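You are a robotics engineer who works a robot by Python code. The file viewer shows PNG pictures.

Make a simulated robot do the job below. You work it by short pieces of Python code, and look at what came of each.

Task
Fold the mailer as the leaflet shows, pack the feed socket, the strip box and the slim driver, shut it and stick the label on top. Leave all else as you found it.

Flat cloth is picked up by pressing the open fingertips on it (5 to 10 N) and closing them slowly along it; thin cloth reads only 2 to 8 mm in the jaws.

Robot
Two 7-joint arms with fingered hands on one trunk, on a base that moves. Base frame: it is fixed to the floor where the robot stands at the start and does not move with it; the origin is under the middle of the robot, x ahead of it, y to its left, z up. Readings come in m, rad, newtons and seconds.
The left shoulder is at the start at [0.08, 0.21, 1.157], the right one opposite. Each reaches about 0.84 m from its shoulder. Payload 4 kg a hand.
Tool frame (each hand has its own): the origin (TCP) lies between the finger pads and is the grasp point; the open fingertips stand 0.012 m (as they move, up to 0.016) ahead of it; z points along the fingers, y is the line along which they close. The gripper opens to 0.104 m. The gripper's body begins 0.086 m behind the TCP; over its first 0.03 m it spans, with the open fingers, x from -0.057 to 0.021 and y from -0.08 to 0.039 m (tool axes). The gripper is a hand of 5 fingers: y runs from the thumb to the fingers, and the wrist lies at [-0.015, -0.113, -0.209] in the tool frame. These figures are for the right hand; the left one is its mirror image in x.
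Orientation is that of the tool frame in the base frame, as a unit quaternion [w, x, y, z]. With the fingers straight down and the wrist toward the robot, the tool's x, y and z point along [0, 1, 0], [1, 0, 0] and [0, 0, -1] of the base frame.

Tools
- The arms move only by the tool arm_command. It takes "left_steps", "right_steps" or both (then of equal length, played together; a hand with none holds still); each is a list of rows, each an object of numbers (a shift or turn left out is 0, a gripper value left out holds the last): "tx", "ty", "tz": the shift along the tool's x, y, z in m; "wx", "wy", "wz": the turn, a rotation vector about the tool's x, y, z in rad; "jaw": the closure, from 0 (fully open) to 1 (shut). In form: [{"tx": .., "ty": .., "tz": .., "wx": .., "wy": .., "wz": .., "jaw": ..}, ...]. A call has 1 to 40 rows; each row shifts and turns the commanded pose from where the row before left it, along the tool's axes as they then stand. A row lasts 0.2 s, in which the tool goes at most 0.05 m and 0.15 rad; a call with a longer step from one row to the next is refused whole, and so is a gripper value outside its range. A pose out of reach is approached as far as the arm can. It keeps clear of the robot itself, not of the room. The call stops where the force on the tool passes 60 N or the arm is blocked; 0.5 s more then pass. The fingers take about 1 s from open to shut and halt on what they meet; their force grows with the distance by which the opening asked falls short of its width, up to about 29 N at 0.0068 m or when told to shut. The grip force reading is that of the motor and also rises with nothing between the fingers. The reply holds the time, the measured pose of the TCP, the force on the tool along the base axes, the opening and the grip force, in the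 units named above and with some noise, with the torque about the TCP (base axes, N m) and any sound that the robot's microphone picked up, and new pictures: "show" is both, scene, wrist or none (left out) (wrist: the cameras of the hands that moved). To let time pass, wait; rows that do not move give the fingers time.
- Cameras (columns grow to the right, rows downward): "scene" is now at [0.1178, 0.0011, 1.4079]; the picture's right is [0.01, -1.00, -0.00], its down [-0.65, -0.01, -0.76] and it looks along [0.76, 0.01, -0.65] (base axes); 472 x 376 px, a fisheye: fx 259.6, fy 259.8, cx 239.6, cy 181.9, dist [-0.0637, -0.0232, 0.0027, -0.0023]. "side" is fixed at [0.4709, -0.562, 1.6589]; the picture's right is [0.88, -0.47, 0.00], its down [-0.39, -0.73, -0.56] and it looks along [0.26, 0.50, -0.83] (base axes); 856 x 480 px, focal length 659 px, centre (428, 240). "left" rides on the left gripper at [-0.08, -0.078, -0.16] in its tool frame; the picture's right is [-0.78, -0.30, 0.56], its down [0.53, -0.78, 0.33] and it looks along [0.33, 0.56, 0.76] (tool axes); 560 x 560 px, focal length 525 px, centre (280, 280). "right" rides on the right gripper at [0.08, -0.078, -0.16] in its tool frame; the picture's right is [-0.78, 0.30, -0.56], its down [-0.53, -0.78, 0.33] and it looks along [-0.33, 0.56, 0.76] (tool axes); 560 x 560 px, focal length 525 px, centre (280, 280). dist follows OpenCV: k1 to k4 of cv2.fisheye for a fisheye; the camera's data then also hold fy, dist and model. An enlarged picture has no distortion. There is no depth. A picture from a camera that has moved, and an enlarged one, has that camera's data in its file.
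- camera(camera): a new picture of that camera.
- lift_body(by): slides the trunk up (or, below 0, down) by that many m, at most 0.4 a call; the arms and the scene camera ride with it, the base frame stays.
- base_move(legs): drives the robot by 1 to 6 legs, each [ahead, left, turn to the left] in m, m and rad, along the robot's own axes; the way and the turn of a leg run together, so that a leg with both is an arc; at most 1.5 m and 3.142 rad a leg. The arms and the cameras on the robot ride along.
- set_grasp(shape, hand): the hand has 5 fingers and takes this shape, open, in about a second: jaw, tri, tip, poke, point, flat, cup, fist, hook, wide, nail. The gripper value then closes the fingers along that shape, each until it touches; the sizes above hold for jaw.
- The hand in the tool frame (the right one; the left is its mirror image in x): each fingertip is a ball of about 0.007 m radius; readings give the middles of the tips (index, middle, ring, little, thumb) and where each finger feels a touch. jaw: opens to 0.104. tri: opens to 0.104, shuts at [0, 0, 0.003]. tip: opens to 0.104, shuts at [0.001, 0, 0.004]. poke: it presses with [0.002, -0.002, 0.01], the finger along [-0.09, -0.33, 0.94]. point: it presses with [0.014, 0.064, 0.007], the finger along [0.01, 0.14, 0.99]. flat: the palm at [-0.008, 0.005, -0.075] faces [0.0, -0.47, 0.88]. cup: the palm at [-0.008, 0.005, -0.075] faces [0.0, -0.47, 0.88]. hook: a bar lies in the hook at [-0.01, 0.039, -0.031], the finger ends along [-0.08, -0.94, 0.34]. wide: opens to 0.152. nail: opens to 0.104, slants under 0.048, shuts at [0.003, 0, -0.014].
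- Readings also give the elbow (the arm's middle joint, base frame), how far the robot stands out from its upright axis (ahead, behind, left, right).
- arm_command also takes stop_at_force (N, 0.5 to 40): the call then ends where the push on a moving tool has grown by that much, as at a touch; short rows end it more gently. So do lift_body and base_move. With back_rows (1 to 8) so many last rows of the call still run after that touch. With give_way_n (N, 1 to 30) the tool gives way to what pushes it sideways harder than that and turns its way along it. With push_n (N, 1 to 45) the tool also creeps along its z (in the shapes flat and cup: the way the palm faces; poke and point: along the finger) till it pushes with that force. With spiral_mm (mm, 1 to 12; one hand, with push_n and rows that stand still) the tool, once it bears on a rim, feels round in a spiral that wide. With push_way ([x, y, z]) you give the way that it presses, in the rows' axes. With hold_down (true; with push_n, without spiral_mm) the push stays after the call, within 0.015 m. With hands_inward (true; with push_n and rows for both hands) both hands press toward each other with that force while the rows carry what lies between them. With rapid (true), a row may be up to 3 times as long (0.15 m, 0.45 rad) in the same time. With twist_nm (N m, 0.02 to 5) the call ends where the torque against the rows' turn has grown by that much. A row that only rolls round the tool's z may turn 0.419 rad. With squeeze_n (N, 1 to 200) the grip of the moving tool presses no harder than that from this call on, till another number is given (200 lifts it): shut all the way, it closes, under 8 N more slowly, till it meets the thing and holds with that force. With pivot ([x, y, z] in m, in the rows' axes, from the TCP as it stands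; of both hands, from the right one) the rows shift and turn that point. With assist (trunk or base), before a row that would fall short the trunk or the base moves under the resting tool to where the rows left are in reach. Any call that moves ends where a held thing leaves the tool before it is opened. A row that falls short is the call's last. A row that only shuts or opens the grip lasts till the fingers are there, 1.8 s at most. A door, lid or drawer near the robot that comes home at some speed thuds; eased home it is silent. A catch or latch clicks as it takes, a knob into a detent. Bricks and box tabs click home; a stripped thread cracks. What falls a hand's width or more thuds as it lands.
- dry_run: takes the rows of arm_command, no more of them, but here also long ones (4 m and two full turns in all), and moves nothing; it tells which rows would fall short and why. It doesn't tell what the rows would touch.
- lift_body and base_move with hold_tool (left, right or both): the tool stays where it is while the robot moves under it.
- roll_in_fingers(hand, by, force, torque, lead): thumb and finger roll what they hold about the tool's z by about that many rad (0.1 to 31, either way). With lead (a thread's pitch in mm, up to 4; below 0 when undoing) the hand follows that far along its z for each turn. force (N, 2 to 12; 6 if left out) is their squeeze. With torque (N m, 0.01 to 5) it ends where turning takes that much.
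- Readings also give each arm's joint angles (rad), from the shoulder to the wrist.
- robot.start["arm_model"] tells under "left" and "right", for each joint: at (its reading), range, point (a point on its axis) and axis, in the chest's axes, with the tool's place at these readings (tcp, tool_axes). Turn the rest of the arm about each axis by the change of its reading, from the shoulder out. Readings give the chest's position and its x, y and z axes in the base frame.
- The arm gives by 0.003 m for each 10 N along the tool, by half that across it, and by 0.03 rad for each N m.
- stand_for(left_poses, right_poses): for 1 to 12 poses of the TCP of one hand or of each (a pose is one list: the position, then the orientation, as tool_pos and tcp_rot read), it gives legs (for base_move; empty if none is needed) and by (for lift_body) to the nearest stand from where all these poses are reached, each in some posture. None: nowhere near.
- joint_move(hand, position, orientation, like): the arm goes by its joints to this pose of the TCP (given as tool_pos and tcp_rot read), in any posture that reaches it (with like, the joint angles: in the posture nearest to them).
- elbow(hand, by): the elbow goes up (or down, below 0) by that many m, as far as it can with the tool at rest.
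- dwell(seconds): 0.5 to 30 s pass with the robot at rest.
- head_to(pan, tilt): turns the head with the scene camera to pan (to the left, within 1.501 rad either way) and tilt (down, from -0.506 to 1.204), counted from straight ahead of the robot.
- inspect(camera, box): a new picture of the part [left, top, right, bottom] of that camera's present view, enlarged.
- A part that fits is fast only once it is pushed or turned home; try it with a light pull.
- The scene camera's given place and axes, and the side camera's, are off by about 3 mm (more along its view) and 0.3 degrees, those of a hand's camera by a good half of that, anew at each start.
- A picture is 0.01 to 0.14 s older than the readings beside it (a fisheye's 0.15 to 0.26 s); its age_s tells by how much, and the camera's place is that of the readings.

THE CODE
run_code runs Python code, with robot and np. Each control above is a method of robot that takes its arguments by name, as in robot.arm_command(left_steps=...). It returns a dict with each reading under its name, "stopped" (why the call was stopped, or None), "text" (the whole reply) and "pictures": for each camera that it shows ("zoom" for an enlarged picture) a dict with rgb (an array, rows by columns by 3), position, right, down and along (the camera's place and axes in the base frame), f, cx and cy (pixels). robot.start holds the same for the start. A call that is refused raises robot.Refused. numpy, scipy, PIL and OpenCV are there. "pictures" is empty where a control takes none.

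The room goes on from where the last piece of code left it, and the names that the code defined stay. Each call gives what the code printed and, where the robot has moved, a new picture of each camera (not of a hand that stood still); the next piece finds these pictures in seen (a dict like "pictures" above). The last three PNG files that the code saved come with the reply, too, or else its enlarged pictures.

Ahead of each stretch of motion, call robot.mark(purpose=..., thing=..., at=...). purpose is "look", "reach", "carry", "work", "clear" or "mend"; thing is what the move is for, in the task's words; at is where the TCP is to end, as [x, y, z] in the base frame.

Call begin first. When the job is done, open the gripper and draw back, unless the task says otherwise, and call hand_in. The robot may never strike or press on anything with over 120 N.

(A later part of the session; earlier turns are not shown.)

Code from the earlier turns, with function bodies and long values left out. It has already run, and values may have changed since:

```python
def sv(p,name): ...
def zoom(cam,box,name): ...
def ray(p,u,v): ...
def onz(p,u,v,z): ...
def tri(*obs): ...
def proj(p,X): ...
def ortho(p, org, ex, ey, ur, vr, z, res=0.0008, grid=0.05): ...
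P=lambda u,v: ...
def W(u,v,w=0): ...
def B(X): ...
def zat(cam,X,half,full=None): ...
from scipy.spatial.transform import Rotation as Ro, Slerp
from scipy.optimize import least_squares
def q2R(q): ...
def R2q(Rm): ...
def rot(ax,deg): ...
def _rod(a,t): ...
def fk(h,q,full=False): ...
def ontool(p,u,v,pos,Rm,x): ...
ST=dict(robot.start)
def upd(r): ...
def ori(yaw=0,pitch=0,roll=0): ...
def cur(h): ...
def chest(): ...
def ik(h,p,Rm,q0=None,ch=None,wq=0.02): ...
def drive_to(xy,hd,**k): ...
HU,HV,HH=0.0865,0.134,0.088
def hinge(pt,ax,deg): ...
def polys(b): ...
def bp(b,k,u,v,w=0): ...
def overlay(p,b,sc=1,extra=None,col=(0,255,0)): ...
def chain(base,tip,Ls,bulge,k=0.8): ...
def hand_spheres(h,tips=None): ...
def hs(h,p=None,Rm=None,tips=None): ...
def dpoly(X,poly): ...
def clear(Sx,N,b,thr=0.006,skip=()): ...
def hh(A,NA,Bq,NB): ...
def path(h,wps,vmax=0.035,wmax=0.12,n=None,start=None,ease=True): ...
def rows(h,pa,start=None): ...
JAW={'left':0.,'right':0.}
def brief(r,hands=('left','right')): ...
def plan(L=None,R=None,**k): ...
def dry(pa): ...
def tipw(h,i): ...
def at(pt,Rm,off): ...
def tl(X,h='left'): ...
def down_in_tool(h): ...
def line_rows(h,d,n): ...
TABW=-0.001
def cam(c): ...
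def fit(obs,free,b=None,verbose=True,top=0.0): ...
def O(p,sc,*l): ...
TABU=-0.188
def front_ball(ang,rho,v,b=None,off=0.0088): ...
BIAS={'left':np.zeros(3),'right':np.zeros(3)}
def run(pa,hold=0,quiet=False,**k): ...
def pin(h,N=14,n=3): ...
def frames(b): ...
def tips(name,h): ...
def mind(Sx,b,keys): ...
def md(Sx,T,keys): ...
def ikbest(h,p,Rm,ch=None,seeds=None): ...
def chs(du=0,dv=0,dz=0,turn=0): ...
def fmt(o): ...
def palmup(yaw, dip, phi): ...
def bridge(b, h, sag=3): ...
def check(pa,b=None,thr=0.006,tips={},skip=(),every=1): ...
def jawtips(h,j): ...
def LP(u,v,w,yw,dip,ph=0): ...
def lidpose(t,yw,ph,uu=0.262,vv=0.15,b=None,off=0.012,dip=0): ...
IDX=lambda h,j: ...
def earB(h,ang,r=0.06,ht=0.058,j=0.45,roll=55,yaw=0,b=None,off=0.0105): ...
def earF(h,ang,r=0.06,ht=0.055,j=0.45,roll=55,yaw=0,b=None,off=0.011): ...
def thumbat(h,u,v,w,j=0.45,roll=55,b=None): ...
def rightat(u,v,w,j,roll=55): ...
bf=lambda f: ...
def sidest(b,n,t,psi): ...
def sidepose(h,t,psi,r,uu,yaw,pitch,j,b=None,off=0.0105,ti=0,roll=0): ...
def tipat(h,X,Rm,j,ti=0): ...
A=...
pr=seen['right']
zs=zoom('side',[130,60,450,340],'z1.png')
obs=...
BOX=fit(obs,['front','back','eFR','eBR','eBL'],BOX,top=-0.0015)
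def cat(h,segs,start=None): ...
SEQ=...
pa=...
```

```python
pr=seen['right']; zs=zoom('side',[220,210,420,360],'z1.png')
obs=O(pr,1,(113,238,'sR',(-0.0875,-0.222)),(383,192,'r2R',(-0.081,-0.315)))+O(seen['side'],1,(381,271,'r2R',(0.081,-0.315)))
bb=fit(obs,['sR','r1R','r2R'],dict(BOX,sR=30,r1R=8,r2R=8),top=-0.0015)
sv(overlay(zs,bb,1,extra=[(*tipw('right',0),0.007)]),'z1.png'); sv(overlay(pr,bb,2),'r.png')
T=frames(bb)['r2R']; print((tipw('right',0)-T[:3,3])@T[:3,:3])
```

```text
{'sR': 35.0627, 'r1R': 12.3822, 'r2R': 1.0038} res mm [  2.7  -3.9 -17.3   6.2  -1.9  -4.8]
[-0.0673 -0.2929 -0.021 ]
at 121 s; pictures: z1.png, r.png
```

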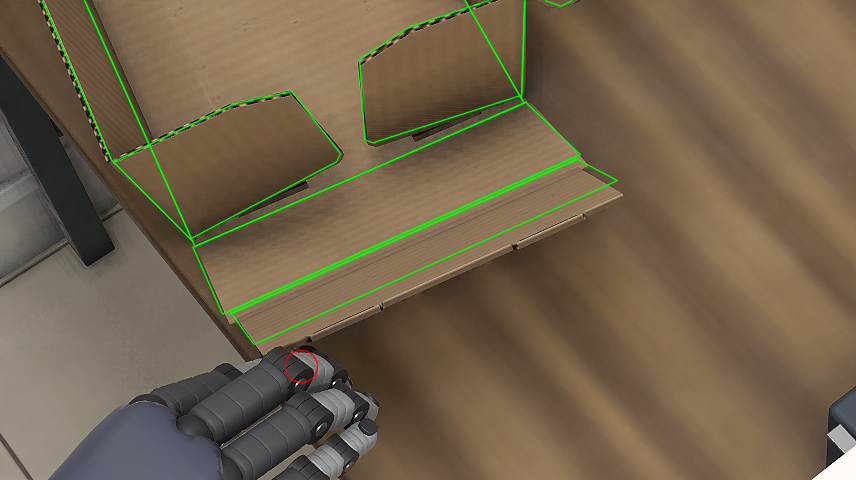

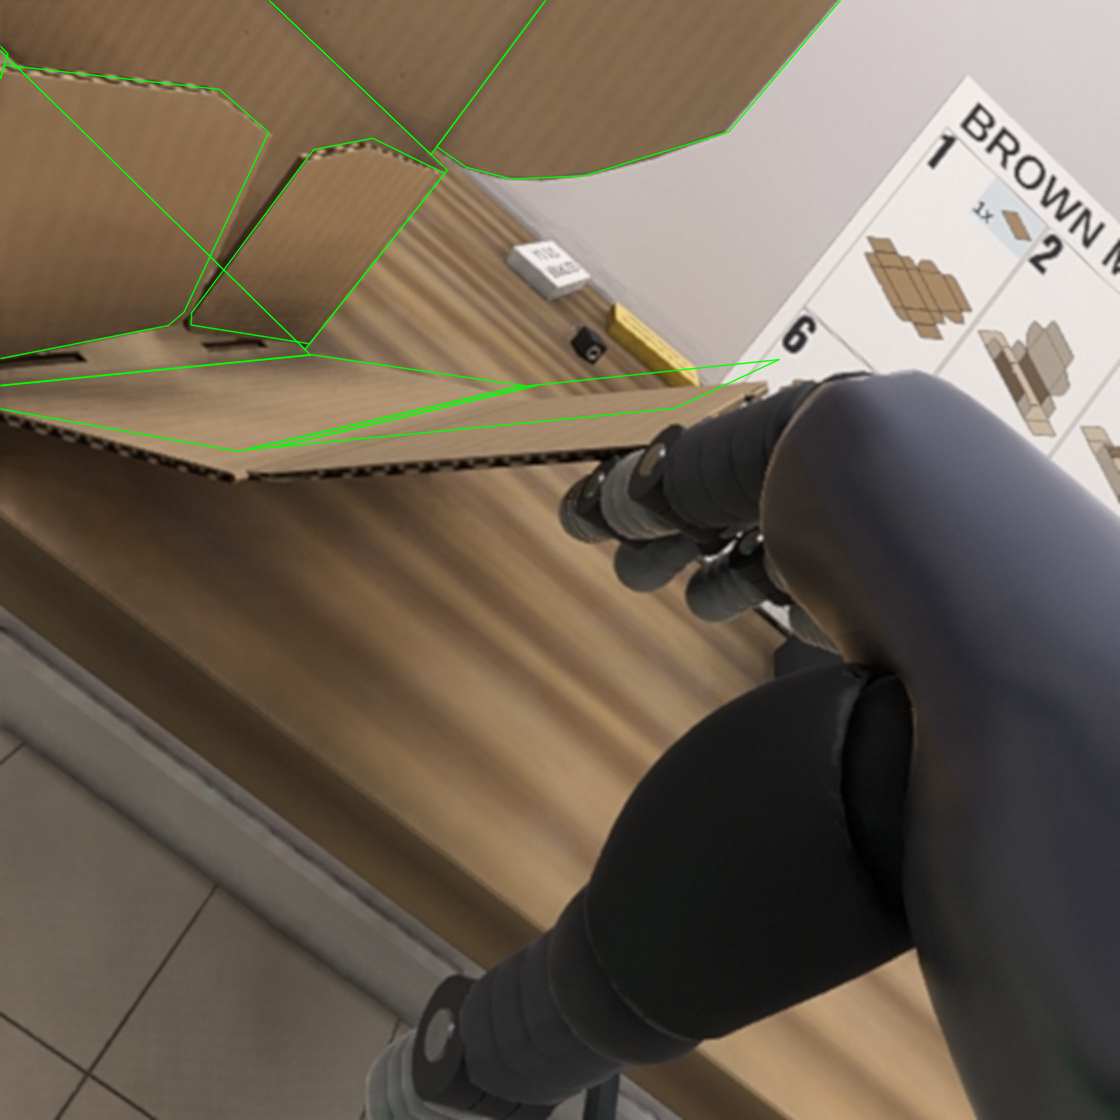

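```python
obs=O(pr,2,(228,478,'sR',(-0.0875,-0.222)),(767,385,'r2R',(0.081,-0.315)))+O(zs,1,(622,194,'r2R',(0.081,-0.315)),(262,355,'r2R',(-0.081,-0.315)),(228,321,'sR',(-0.0875,-0.222)))
bb=fit(obs,['sR','r1R','r2R'],dict(BOX,sR=30,r1R=8,r2R=8),top=-0.0015)
T=frames(bb)['r2R']; print((tipw('right',0)-T[:3,3])@T[:3,:3]); p,Rm=cur('right'); print((p+Rm@[0.0114,0.0561,-0.0193]-T[:3,3])@T[:3,:3])
def on_panel(h,w,bb,k='r2R'):
    T=frames(bb)[k]; return [((w[0]+w[1]@t-T[:3,3])@T[:3,:3]).round(3).tolist() for t in jawtips(h,w[2])[[0,1,2,4]]]
SEQ=[(20,2,0.070,-0.070,14,30,0.05),(35,6,0.066,-0.067,25,30,0.05),(45,14,0.060,-0.05,46,28,0.1),(60,16,0.062,-0.035,70,24,0.15),(76,18,0.064,-0.022,86,20,0.2),(88,26,0.068,-0.02,90,16,0.2),(90,50,0.072,-0.02,90,12,0.2),(90,75,0.072,-0.02,90,8,0.2),(90,95,0.072,-0.02,90,3,0.22),(90,115,0.07,-0.02,90,0,0.3),(90,135,0.06,-0.02,90,0,0.5),(90,155,0.05,-0.02,90,0,0.68),(90,178,0.045,-0.02,90,0,0.86)]
for t in SEQ[2:]:
    w=sidepose('right',*t); b_=sidest(BOX,'R',t[0],t[1])
    Sx,N=hs('right',w[0],w[1],jawtips('right',w[2]))
    print(t,w[0].round(3),clear(Sx,N,b_,0.008),on_panel('right',w,b_))
pa=plan(R=[sidepose('right',*s) for s in SEQ[2:8]],vmax=0.018,wmax=0.11); print(len(pa['right'])); dry(pa)
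```

```text
{'sR': 32.7096, 'r1R': -46.4059, 'r2R': 64.8424} res mm [ 2.  -0.7 -0.2 -0.9 -0.5  0.2 -0.7  1.3 -0.5  1.2]
[-0.0673 -0.2969 -0.0147]
[-0.0799 -0.3115 -0.0036]
(45, 14, 0.06, -0.05, 46, 28, 0.1) [-0.198 -0.281  0.093] ['r2R/idx2:-7'] [[-0.05, -0.289, -0.011], [-0.037, -0.294, -0.021], [-0.026, -0.304, -0.029], [-0.113, -0.284, -0.099]]
(60, 16, 0.062, -0.035, 70, 24, 0.15) [-0.159 -0.262  0.124] ['r2R/idx2:-1'] [[-0.035, -0.291, -0.011], [-0.019, -0.292, -0.016], [-0.003, -0.297, -0.021], [-0.062, -0.273, -0.109]]
(76, 18, 0.064, -0.022, 86, 20, 0.2) [-0.124 -0.224  0.145] ['r2R/idx2:2'] [[-0.022, -0.293, -0.011], [-0.005, -0.292, -0.011], [0.012, -0.296, -0.013], [-0.022, -0.254, -0.101]]
(88, 26, 0.068, -0.02, 90, 16, 0.2) [-0.109 -0.182  0.153] ['r2R/mid3:3'] [[-0.02, -0.297, -0.011], [-0.003, -0.296, -0.01], [0.014, -0.3, -0.012], [-0.014, -0.235, -0.086]]
(90, 50, 0.072, -0.02, 90, 12, 0.2) [-0.102 -0.149  0.144] ['r2R/mid3:3'] [[-0.02, -0.301, -0.01], [-0.003, -0.301, -0.01], [0.014, -0.303, -0.013], [-0.014, -0.215, -0.057]]
(90, 75, 0.072, -0.02, 90, 8, 0.2) [-0.098 -0.13   0.121] ['r2R/mid3:3'] [[-0.02, -0.301, -0.011], [-0.003, -0.301, -0.01], [0.014, -0.302, -0.014], [-0.014, -0.204, -0.023]]
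(90, 95, 0.072, -0.02, 90, 3, 0.22) [-0.096 -0.122  0.1  ] ['r2R/mid3:3'] [[-0.02, -0.301, -0.011], [-0.003, -0.301, -0.01], [0.014, -0.302, -0.014], [-0.014, -0.206, 0.002]]
(90, 115, 0.07, -0.02, 90, 0, 0.3) [-0.096 -0.122  0.077] ['eFR/th3:7', 'sR/th3:7', 'r2R/mid3:3'] [[-0.02, -0.299, -0.011], [-0.003, -0.299, -0.01], [0.014, -0.299, -0.014], [-0.014, -0.219, 0.026]]
(90, 135, 0.06, -0.02, 90, 0, 0.5) [-0.098 -0.129  0.061] ['eFR/th3:3', 'sR/th3:3', 'r2R/mid3:3'] [[-0.02, -0.289, -0.011], [-0.003, -0.289, -0.01], [0.014, -0.287, -0.014], [-0.014, -0.241, 0.036]]
(90, 155, 0.05, -0.02, 90, 0, 0.68) [-0.1   -0.138  0.054] ['eFR/th3:3', 'sR/th3:3', 'r2R/mid3:3'] [[-0.02, -0.279, -0.011], [-0.003, -0.279, -0.01], [0.013, -0.276, -0.013], [-0.014, -0.258, 0.033]]
(90, 178, 0.045, -0.02, 90, 0, 0.86) [-0.102 -0.147  0.049] ['eFR/th3:3', 'eBR/ring3:8', 'sR/th3:3', 'r2R/mid3:3'] [[-0.02, -0.274, -0.01], [-0.003, -0.274, -0.01], [0.013, -0.27, -0.012], [-0.014, -0.272, 0.019]]
18
dry: every row is in reach
right fingertips at the last pose, as now bent (base frame): [[0.53, 0.098, 0.907], [0.547, 0.098, 0.906], [0.564, 0.098, 0.909], [0.578, 0.093, 0.926], [0.537, -0.015, 0.892]]
at 121 s; pictures: scene, side
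```

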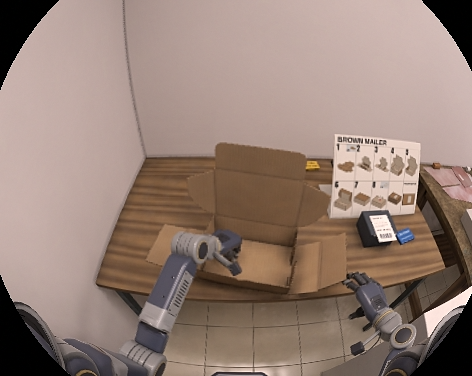

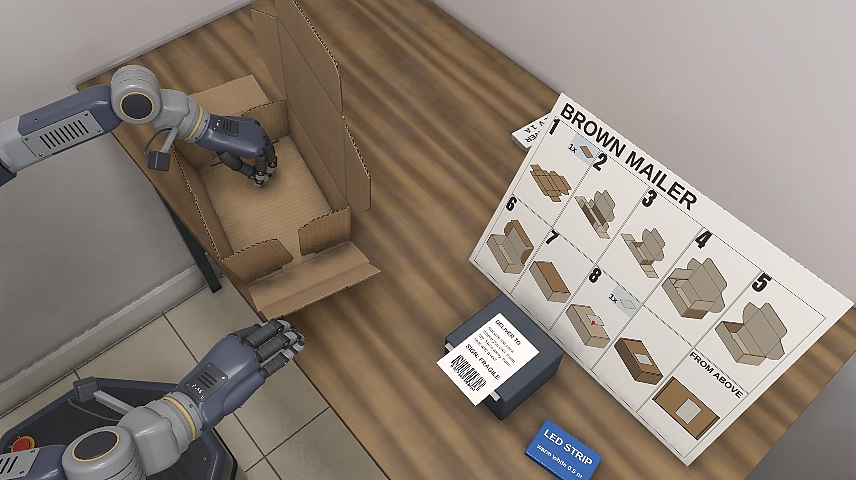

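```python
robot.mark(purpose='work',thing='right side wall of the mailer',at=W(*pa['right'][-1][0]).tolist())
r=run(pa)
```

```text
t=125.4 stopped: None
  right [-0.095  -0.1286  0.1213] F [ 1.1 -1.9  2.2] w 0.0833 g 0.2 q [ 0.27  0.59 -0.2   1.44  0.92 -1.78 -1.15]
   | left_still pressing with: 20
   | right_touch: [-, [-0.0092, 0.0493, 0.0128], -, -, -]
   | right joints allow a turn about the tool's z of: [4.712, -2.269]
at 125 s; pictures: scene, right, side
```

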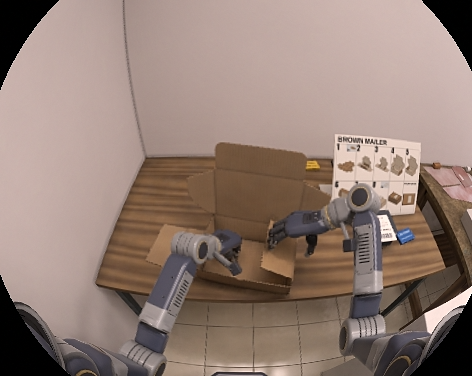

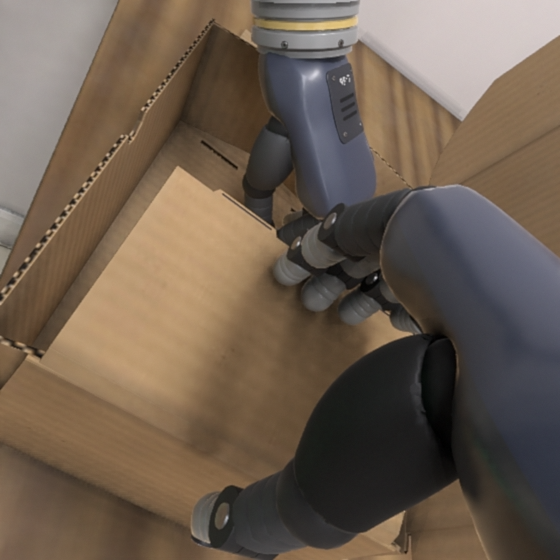

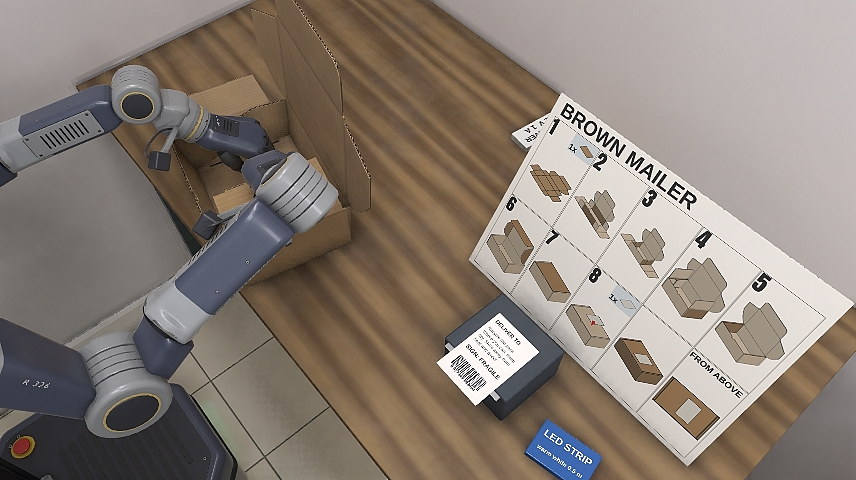

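```python
pr=seen['right']; b_=sidest(BOX,'R',90,75)
sv(overlay(pr,b_,2),'r.png'); zs=zoom('side',[160,130,380,310],'z1.png'); sv(overlay(zs,b_,1.5),'z1.png')
```

```text
at 125 s; pictures: r.png, z1.png
```

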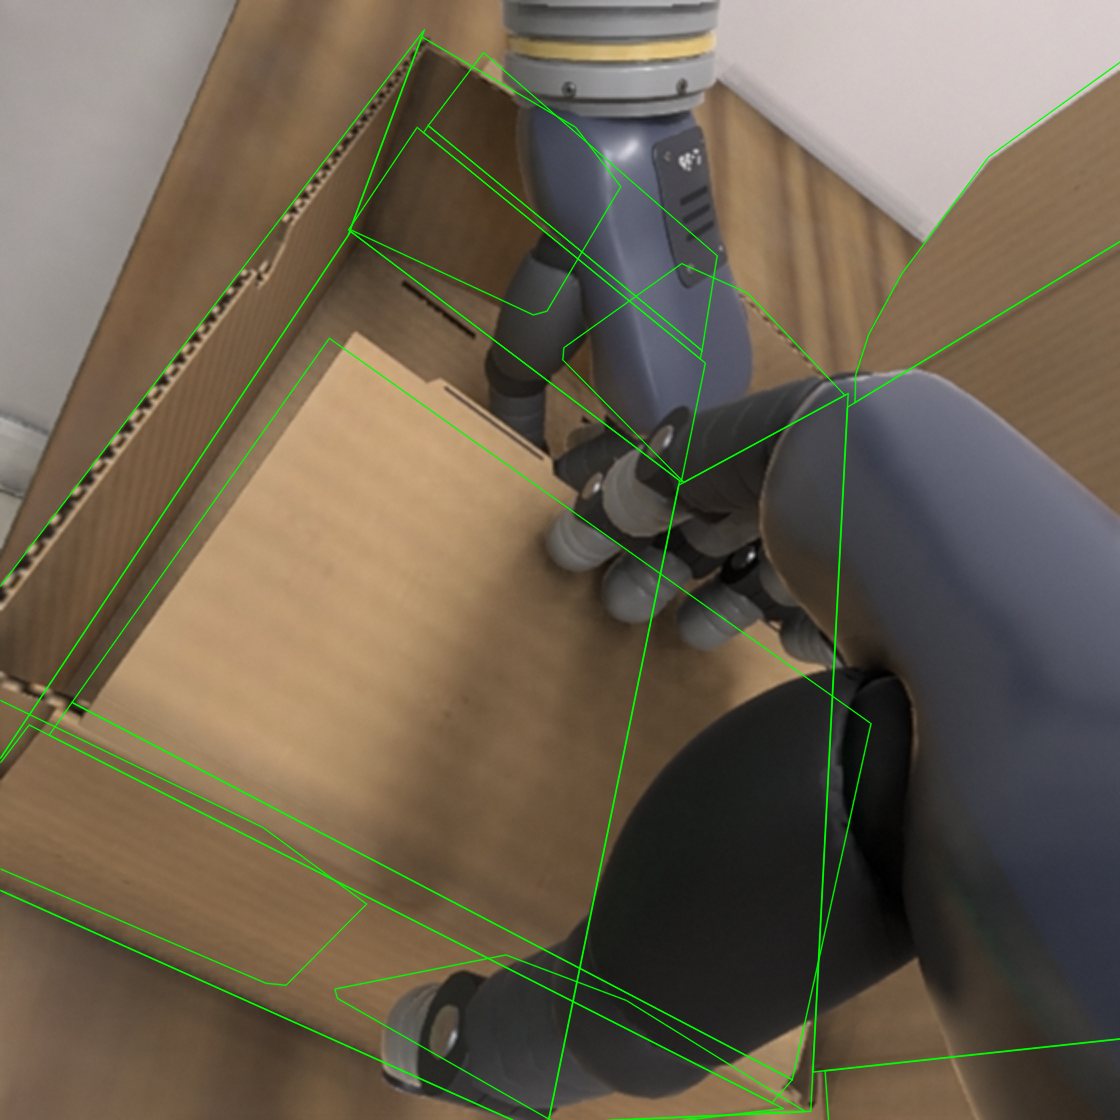

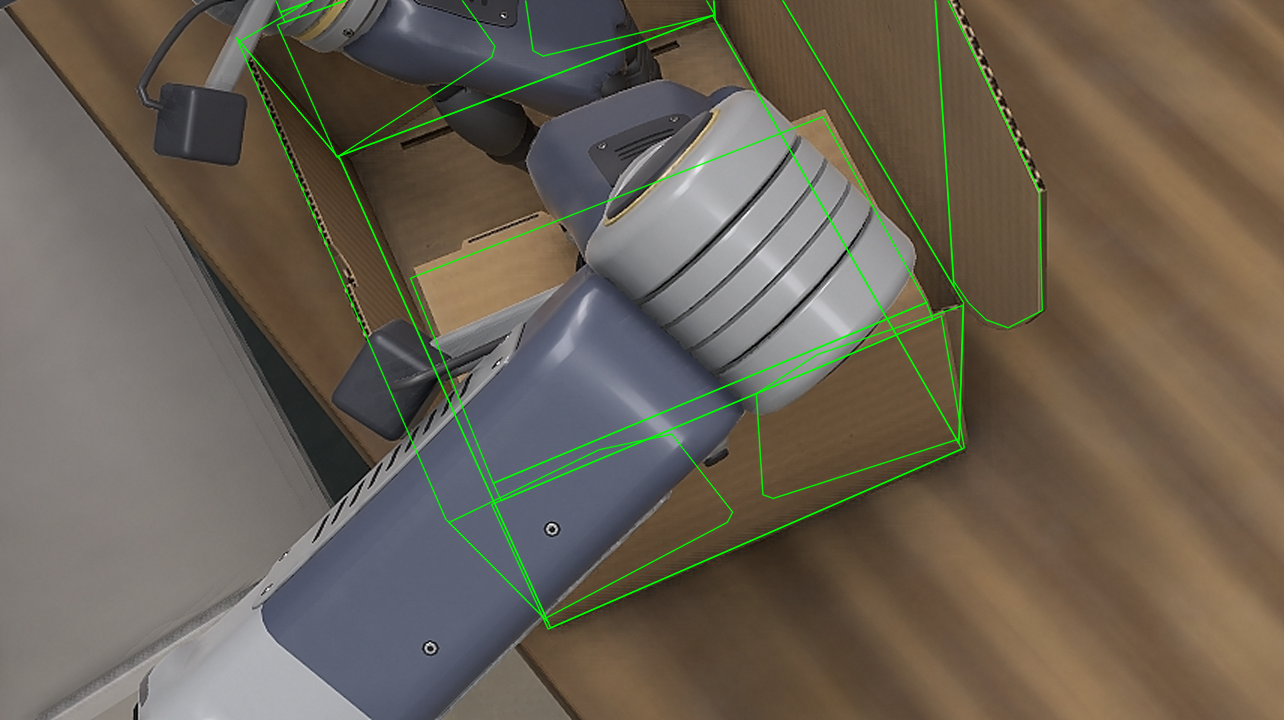

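```python
wl=[sidepose('right',*s) for s in SEQ[8:]]
pa=plan(R=wl,vmax=0.011,wmax=0.08); print(len(pa['right']),[round(x[2],2) for x in pa['right']])
robot.mark(purpose='work',thing='inner panel of the right side wall',at=W(*pa['right'][-1][0]).tolist())
r=run(pa,hold=1,squeeze_n=16)
```

```text
9 [0.2, 0.21, 0.23, 0.27, 0.33, 0.45, 0.59, 0.77, 0.86]
t=127.9 stopped: None
  right [-0.0992 -0.1338  0.0804] F [ 2.8 16.3 53.7] w 0.0618 g 16.1 q [ 0.3   0.52 -0.23  1.4   0.85 -1.7  -1.26]
   | left_still pressing with: 20
   | right_touch: [[0.0081, 0.0517, 0.0097], [-0.0077, 0.0523, 0.0102], [-0.0288, 0.0445, 0.0074], -, [0.0001, -0.0183, 0.002]]
   | right joints allow a turn about the tool's z of: [4.538, -2.269]
at 128 s; pictures: scene, right, side
```

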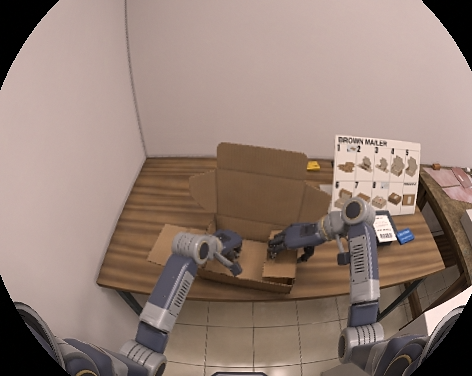

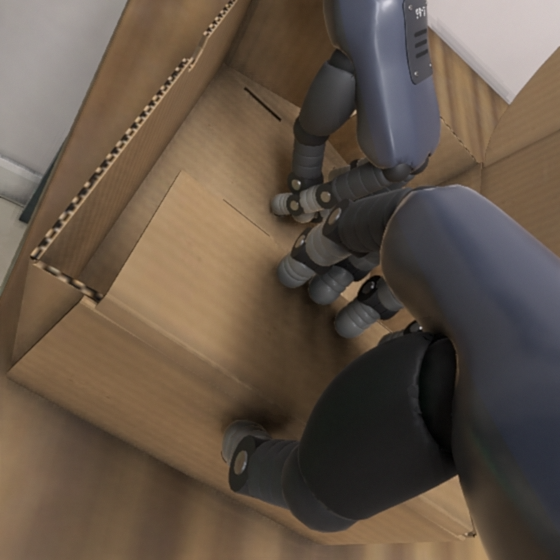

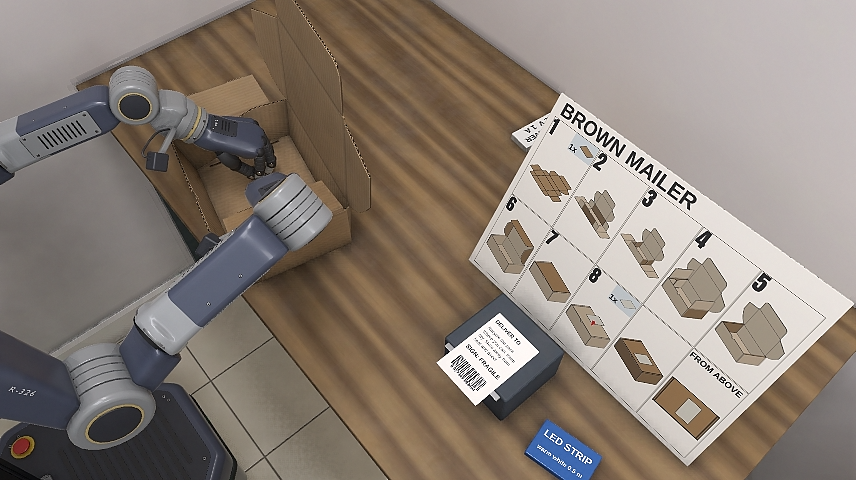

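```python
pl=cam('left'); sv(pl,'l.png')
zr=zoom('right',[0,180,200,380],'z1.png'); zb=zoom('right',[380,420,520,560],'z2.png')
pr=seen['right']; ps=seen['side']; pcur=cur('right')
cmd=pa['right'][-1]; print(cmd[0],pcur[0], np.degrees(Ro.from_matrix(cmd[1].T@pcur[1]).as_rotvec()))
tgt=sidepose('right',90,100,0.072,-0.02,90,2,0.25)
d=tgt[0]-cmd[0]; print(d)
rws=rows('right',[(cmd[0]+d*k/3,cmd[1],0.3) for k in (1,2,3)],(cmd[0],cmd[1]))
robot.mark(purpose='mend',thing='inner panel of the right side wall',at=W(*tgt[0]).tolist())
r=upd(robot.arm_command(right_steps=rws)); JAW['right']=0.3; brief(r)
```

```text
[-0.1017 -0.1472  0.0494] [-0.0992 -0.1338  0.0804] [-5.3708 -2.6665 -0.6057]
[0.0057 0.0266 0.0446]
t=129.7 stopped: None
  left [-0.0473  0.0242  0.0111] F [ 1.3 -1.3 18.2] w 0.0001 g 29.1 q [-0.09  0.36 -0.22  1.39  0.3  -1.02 -0.33]
  right [-0.0972 -0.1186  0.0942] F [ 0.2 -0.1  0.9] w 0.0738 g 0.0 q [ 0.22  0.58 -0.27  1.43  0.78 -1.75 -1.11]
   | left_still pressing with: 20
   | right_touch: [-, [-0.0066, 0.0436, 0.012], -, -, -]
   | right joints allow a turn about the tool's z of: [4.363, -2.269]
at 130 s; pictures: scene, right, side, l.png, z1.png, z2.png
```

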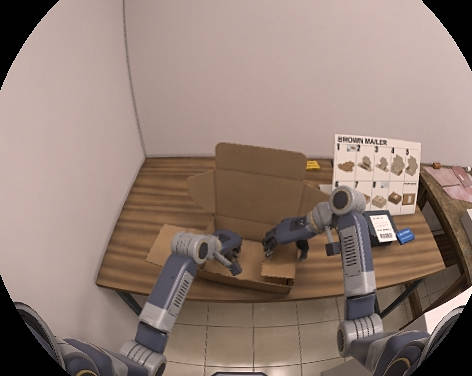

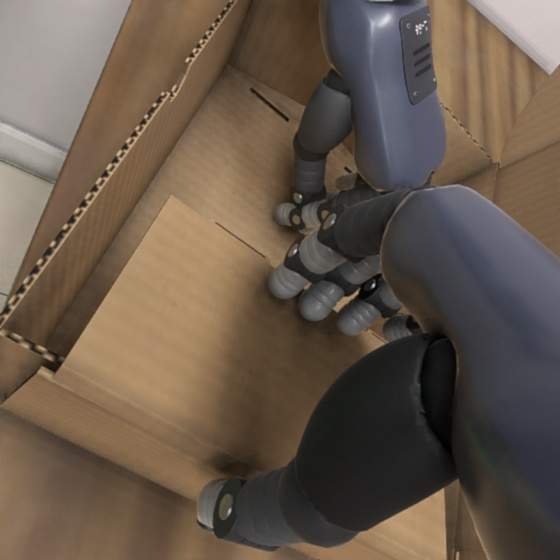

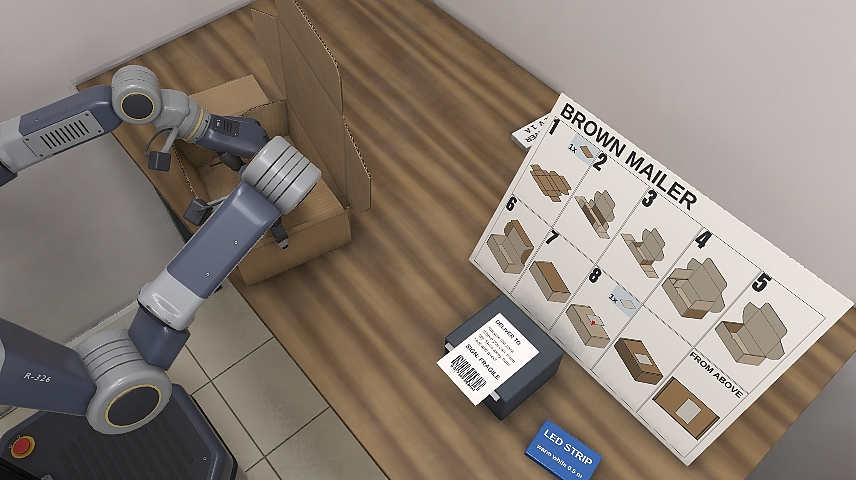

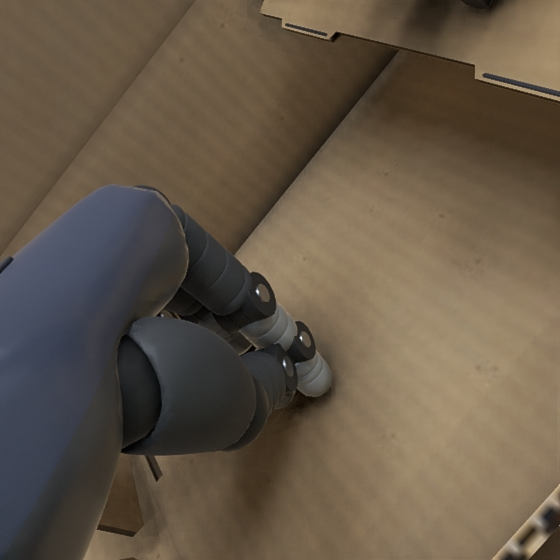

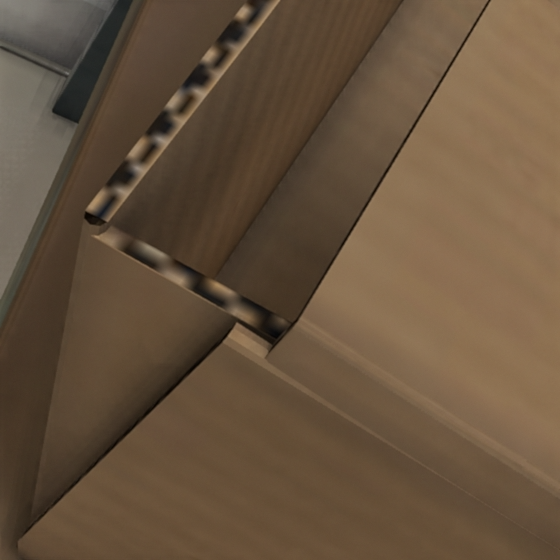

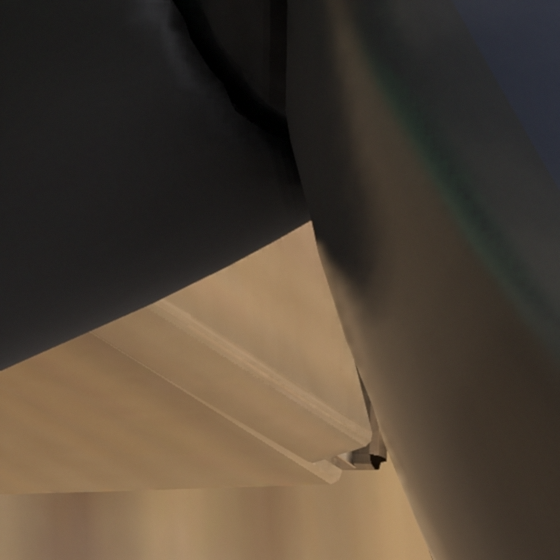

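```python
obs=O(pr,1,(181,170,'r2R',(-0.081,-0.315,-0.0015)))+O(zr,1,(86,216,'front',(-0.1745,-0.131,-0.0015)),(226,337,'sR',(-0.0875,-0.222,-0.0015)),(268,358,'r1R',(-0.084,-0.222,-0.0015)),(298,320,'r2R',(-0.084,-0.229,-0.0015)),(20,545,'sR',(-0.0875,-0.134,-0.0015)))+O(zb,1,(335,482,'sR',(0.0875,-0.222,-0.0015)),(372,443,'r2R',(0.084,-0.229,-0.0015)),(384,466,'back',(0.1735,-0.131,-0.0015)))+O(pl,1,(261,14,'r2R',(0.081,-0.315,-0.0015)))
bj=fit(obs,['u','v','yaw','front','back','sR','r1R','r2R'],dict(sidest(BOX,'R',90,110)))
sv(overlay(zr,bj,2),'z1.png'); sv(overlay(pr,bj,2),'r.png'); sv(overlay(pl,bj,2),'l.png')
```

```text
{'u': -0.0575, 'v': -0.023, 'yaw': -12.4856, 'front': 78.3247, 'back': 83.2536, 'sR': 88.9831, 'r1R': 23.4091, 'r2R': 87.8262} res mm [-1.7  2.   0.6 -1.2  0.3  0.8 -0.7  0.2  1.3 -2.1 -0.8  0.6 -0.3  0.6  1.  -2.5 -0.   0.1 -1.2 -2.8]
at 130 s; pictures: z1.png, r.png, l.png
```

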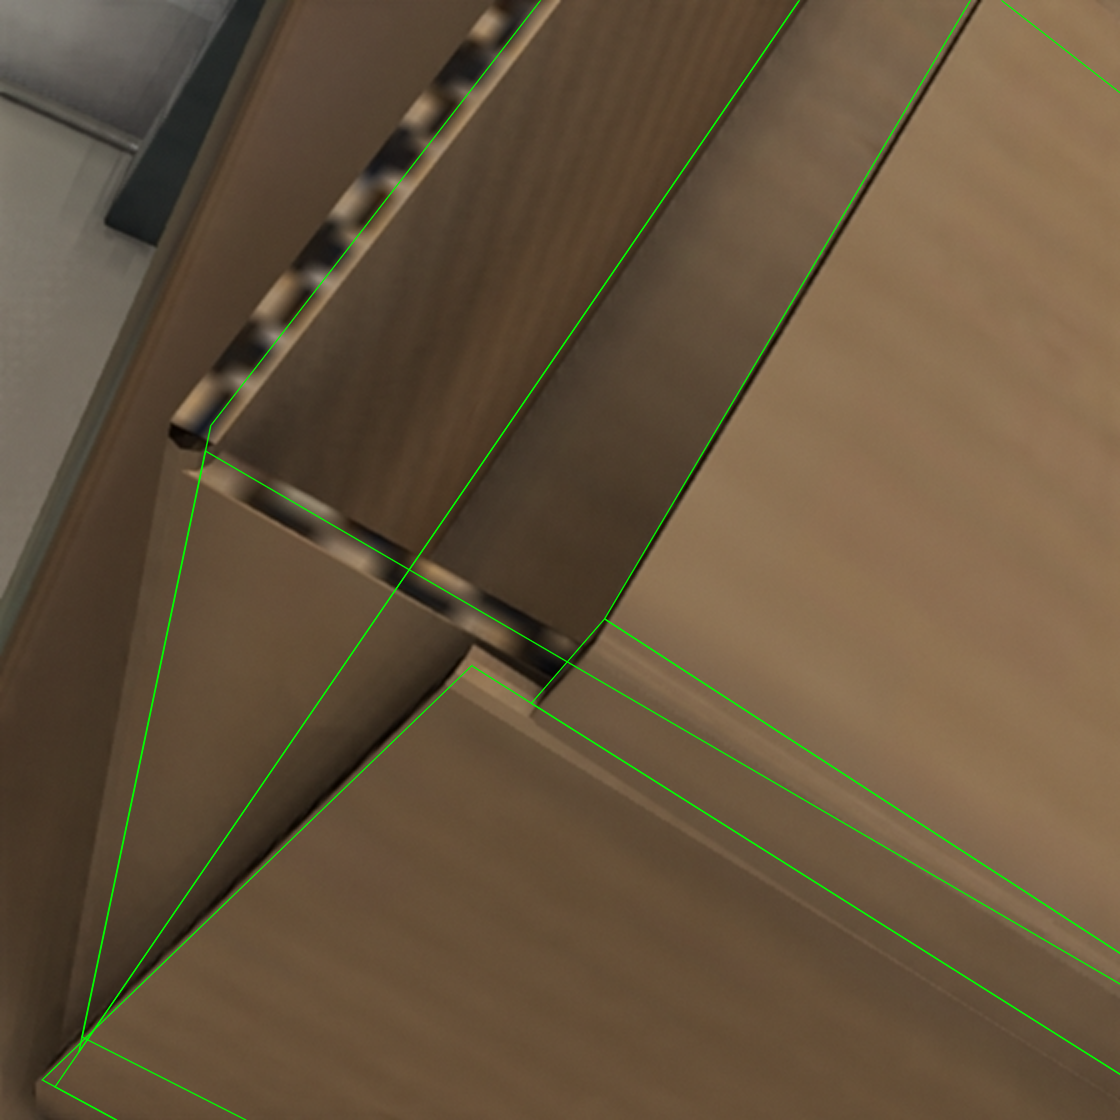

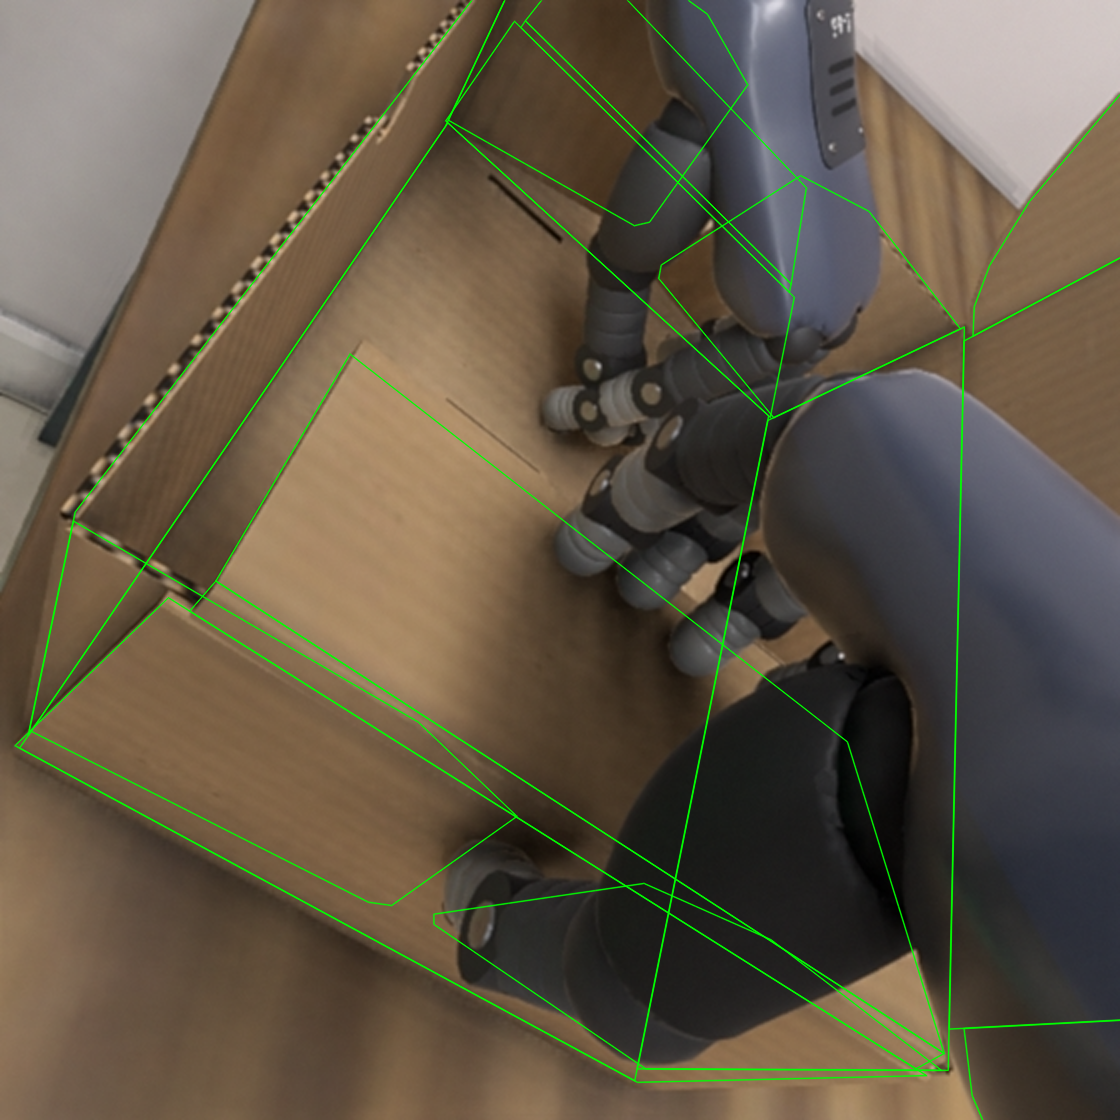

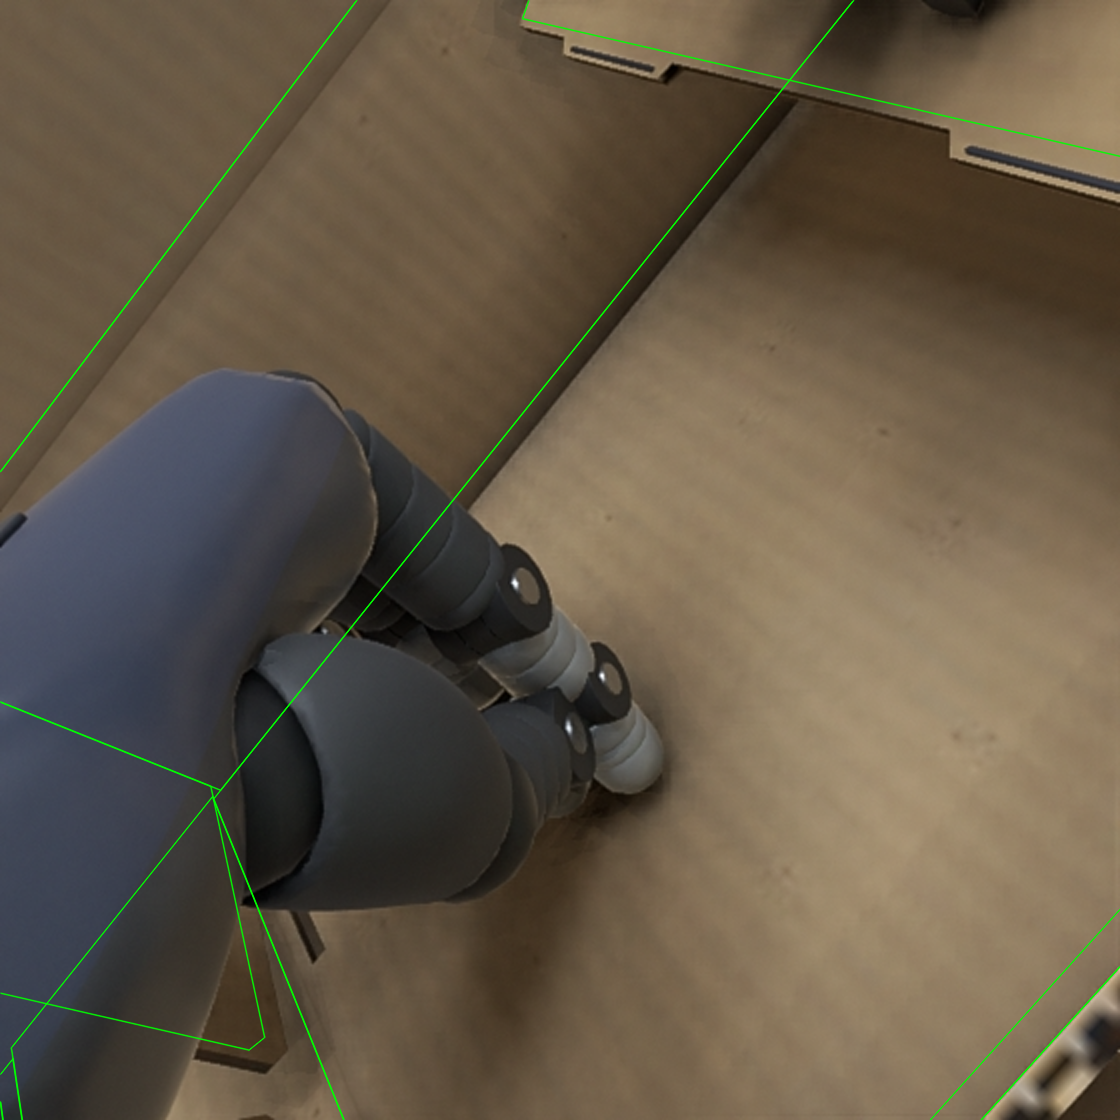

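```python
zs=zoom('side',[160,70,320,200],'z1.png')
BOX.update(u=-0.0592,v=-0.0234,yaw=-12.3,front=78.5,back=83)
bb=dict(BOX,sR=88,r1R=25,r2R=75)
sv(overlay(zs,bb,1.5),'z1.png')
def earpts(b,a=0.05):
    h=0.0855-0.003*a/0.058
    return bp(b,'eFL',-HU-h,0.131+a,-0.0015),bp(b,'eBL',HU+h,0.131+a,-0.0015)
print(earpts(BOX),earpts(dict(BOX,front=90,back=90)))
def twoball(F,Bk,tp,lift=0.0,roll=0):
    # thumb ball over F, index ball over Bk
    a=np.array(tp[0])-np.array(tp[4]); d=Bk-F
    def f(x):
        Rm=ori(x[0],x[1],roll); e=Rm@a; return e/np.linalg.norm(e)-d/np.linalg.norm(d)
    x=least_squares(f,[-12,0]).x; Rm=ori(x[0],x[1],roll)
    return (F+Bk)/2+[0,0,0.007+lift]-Rm@(np.array(tp[0])+np.array(tp[4]))/2,Rm,x
F_,B_=earpts(BOX); print(np.linalg.norm(F_-B_))
pe,Re,x=twoball(F_,B_,jawtips('left',0.17),0.016); print(pe,x)
p,Rm=cur('left')
wl=[(p+[0,0,0.03],Rm,0.9),(np.array([p[0]+0.004,p[1]+0.022,0.092]),ori(-24,2,0),0.45),(pe,Re,0.17)]
BIAS['left']=np.array([0,0,-0.007])
pa=plan(L=wl,vmax=0.03); check(pa,bb); dry(pa)
```

```text
(array([-0.0831,  0.1228,  0.0931]), array([0.0155, 0.0981, 0.0904])) (array([-0.0659,  0.119 ,  0.0849]), array([0.0052, 0.1003, 0.0849]))
0.1016259565445358
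[-0.0327  0.1133  0.1174] [-10.658   -0.9911]
0 ('l', [-0.047, 0.024, 0.025], []) palm-ring2:58 
1 ('l', [-0.047, 0.025, 0.051], []) palm-ring1:58 
2 ('l', [-0.045, 0.035, 0.077], []) palm-ring1:72 
3 ('l', [-0.043, 0.05, 0.095], []) idx1-ring1:92 
4 ('l', [-0.039, 0.071, 0.108], []) cam-palm:117 
5 ('l', [-0.035, 0.098, 0.116], []) cam-palm:133 
6 ('l', [-0.033, 0.113, 0.117], []) cam-palm:141 
dry: every row is in reach
left fingertips at the last pose, as now bent (base frame): [[0.54, 0.286, 0.885], [0.543, 0.302, 0.884], [0.546, 0.32, 0.886], [0.548, 0.334, 0.898], [0.553, 0.292, 0.889]]
at 130 s; pictures: scene, side, z1.png
```

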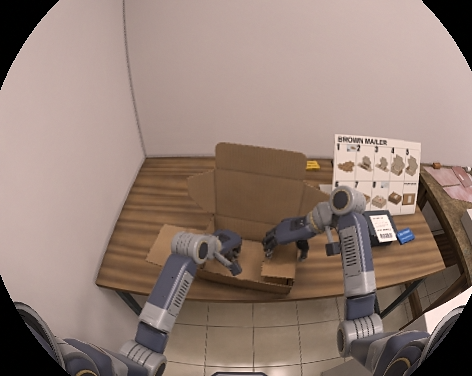

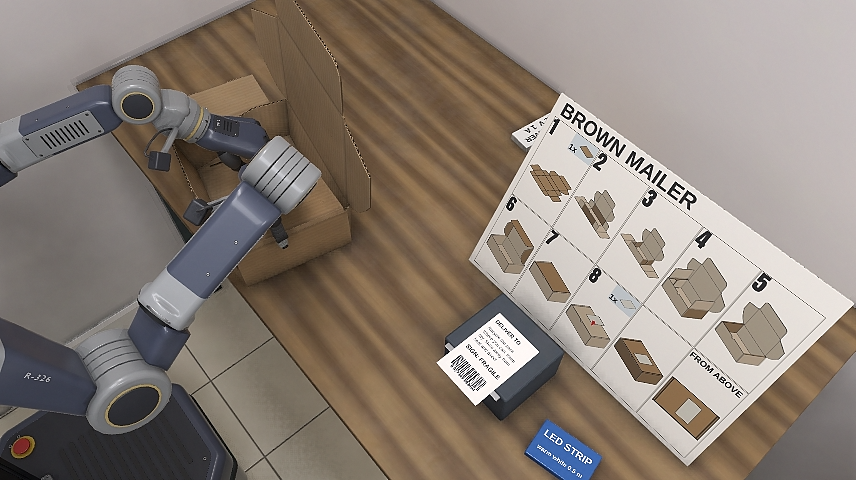

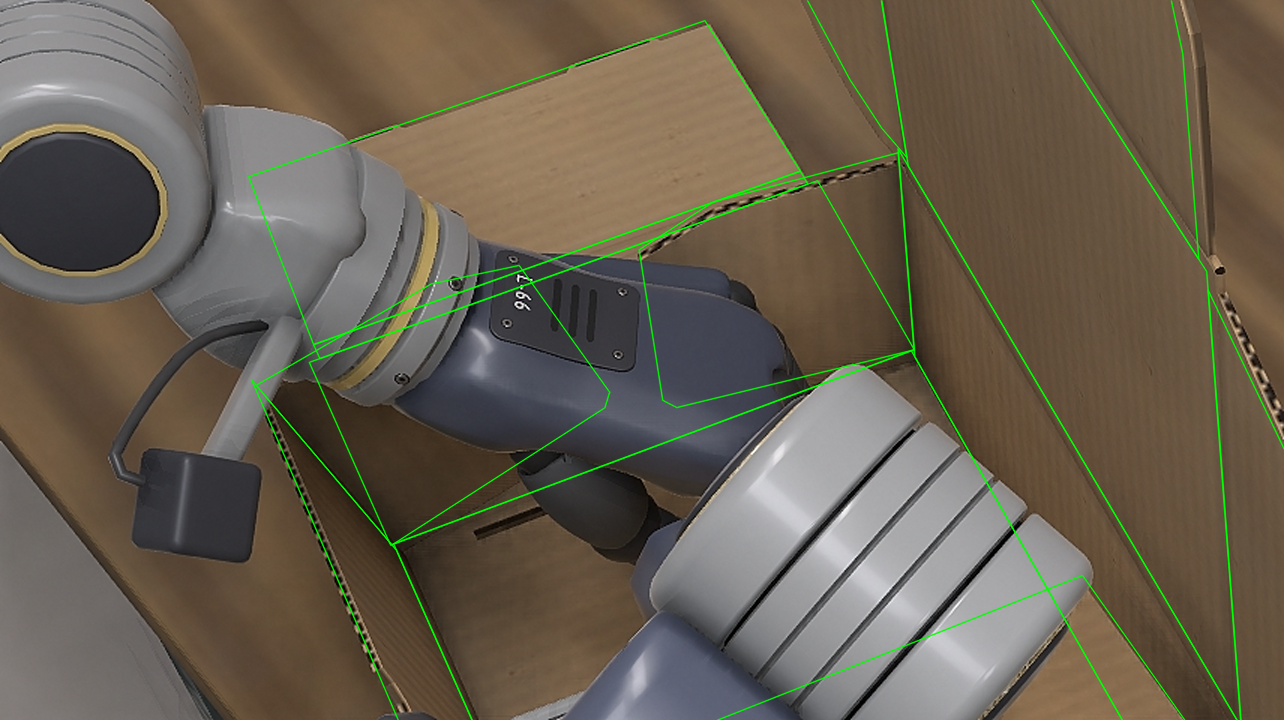

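```python
robot.mark(purpose='reach',thing='left ears of the mailer',at=W(*pe).tolist())
r=run(pa); print(ST['left_fingertips'])
```

```text
t=131.6 stopped: None
  left [-0.0347  0.114   0.1114] F [ 0.1  0.5 -0.8] w 0.0835 g 0.1 q [-0.05  0.53 -0.14  1.58  0.06 -1.49  0.03]
   | right_touch: [-, [-0.0077, 0.0441, 0.011], -, -, -]
   | left joints allow a turn about the tool's z of: [2.269, -2.443]
[[-0.006, 0.0496, 0.0039], [0.0106, 0.0483, 0.004], [0.0281, 0.0478, 0.0006], [0.0422, 0.0447, -0.0132], [0.0002, -0.0487, 0.0034]]
at 132 s; pictures: scene, left, side
```

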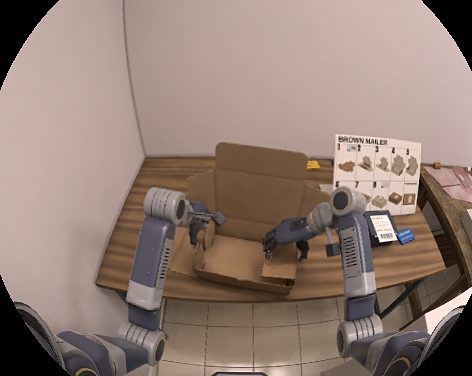

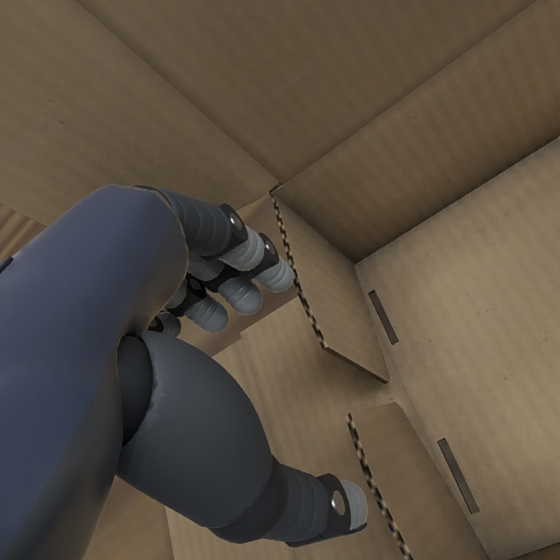

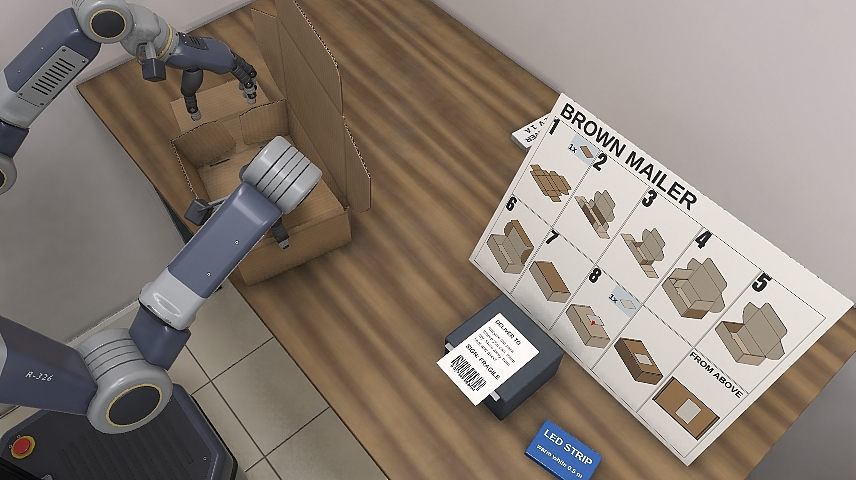

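```python
pl=seen['left']; zs=zoom('side',[160,70,320,180],'z1.png'); zl=zoom('left',[220,170,560,560],'z2.png')
ex_=[(*tipw('left',i),0.007) for i in (0,1,4)]
sv(overlay(zs,None,1.5,extra=ex_),'z1.png'); sv(overlay(zl,None,2,extra=ex_),'z2.png'); sv(overlay(zl,bb,2,extra=ex_),'z3.png')
```

```text
at 132 s; pictures: z1.png, z2.png, z3.png
```

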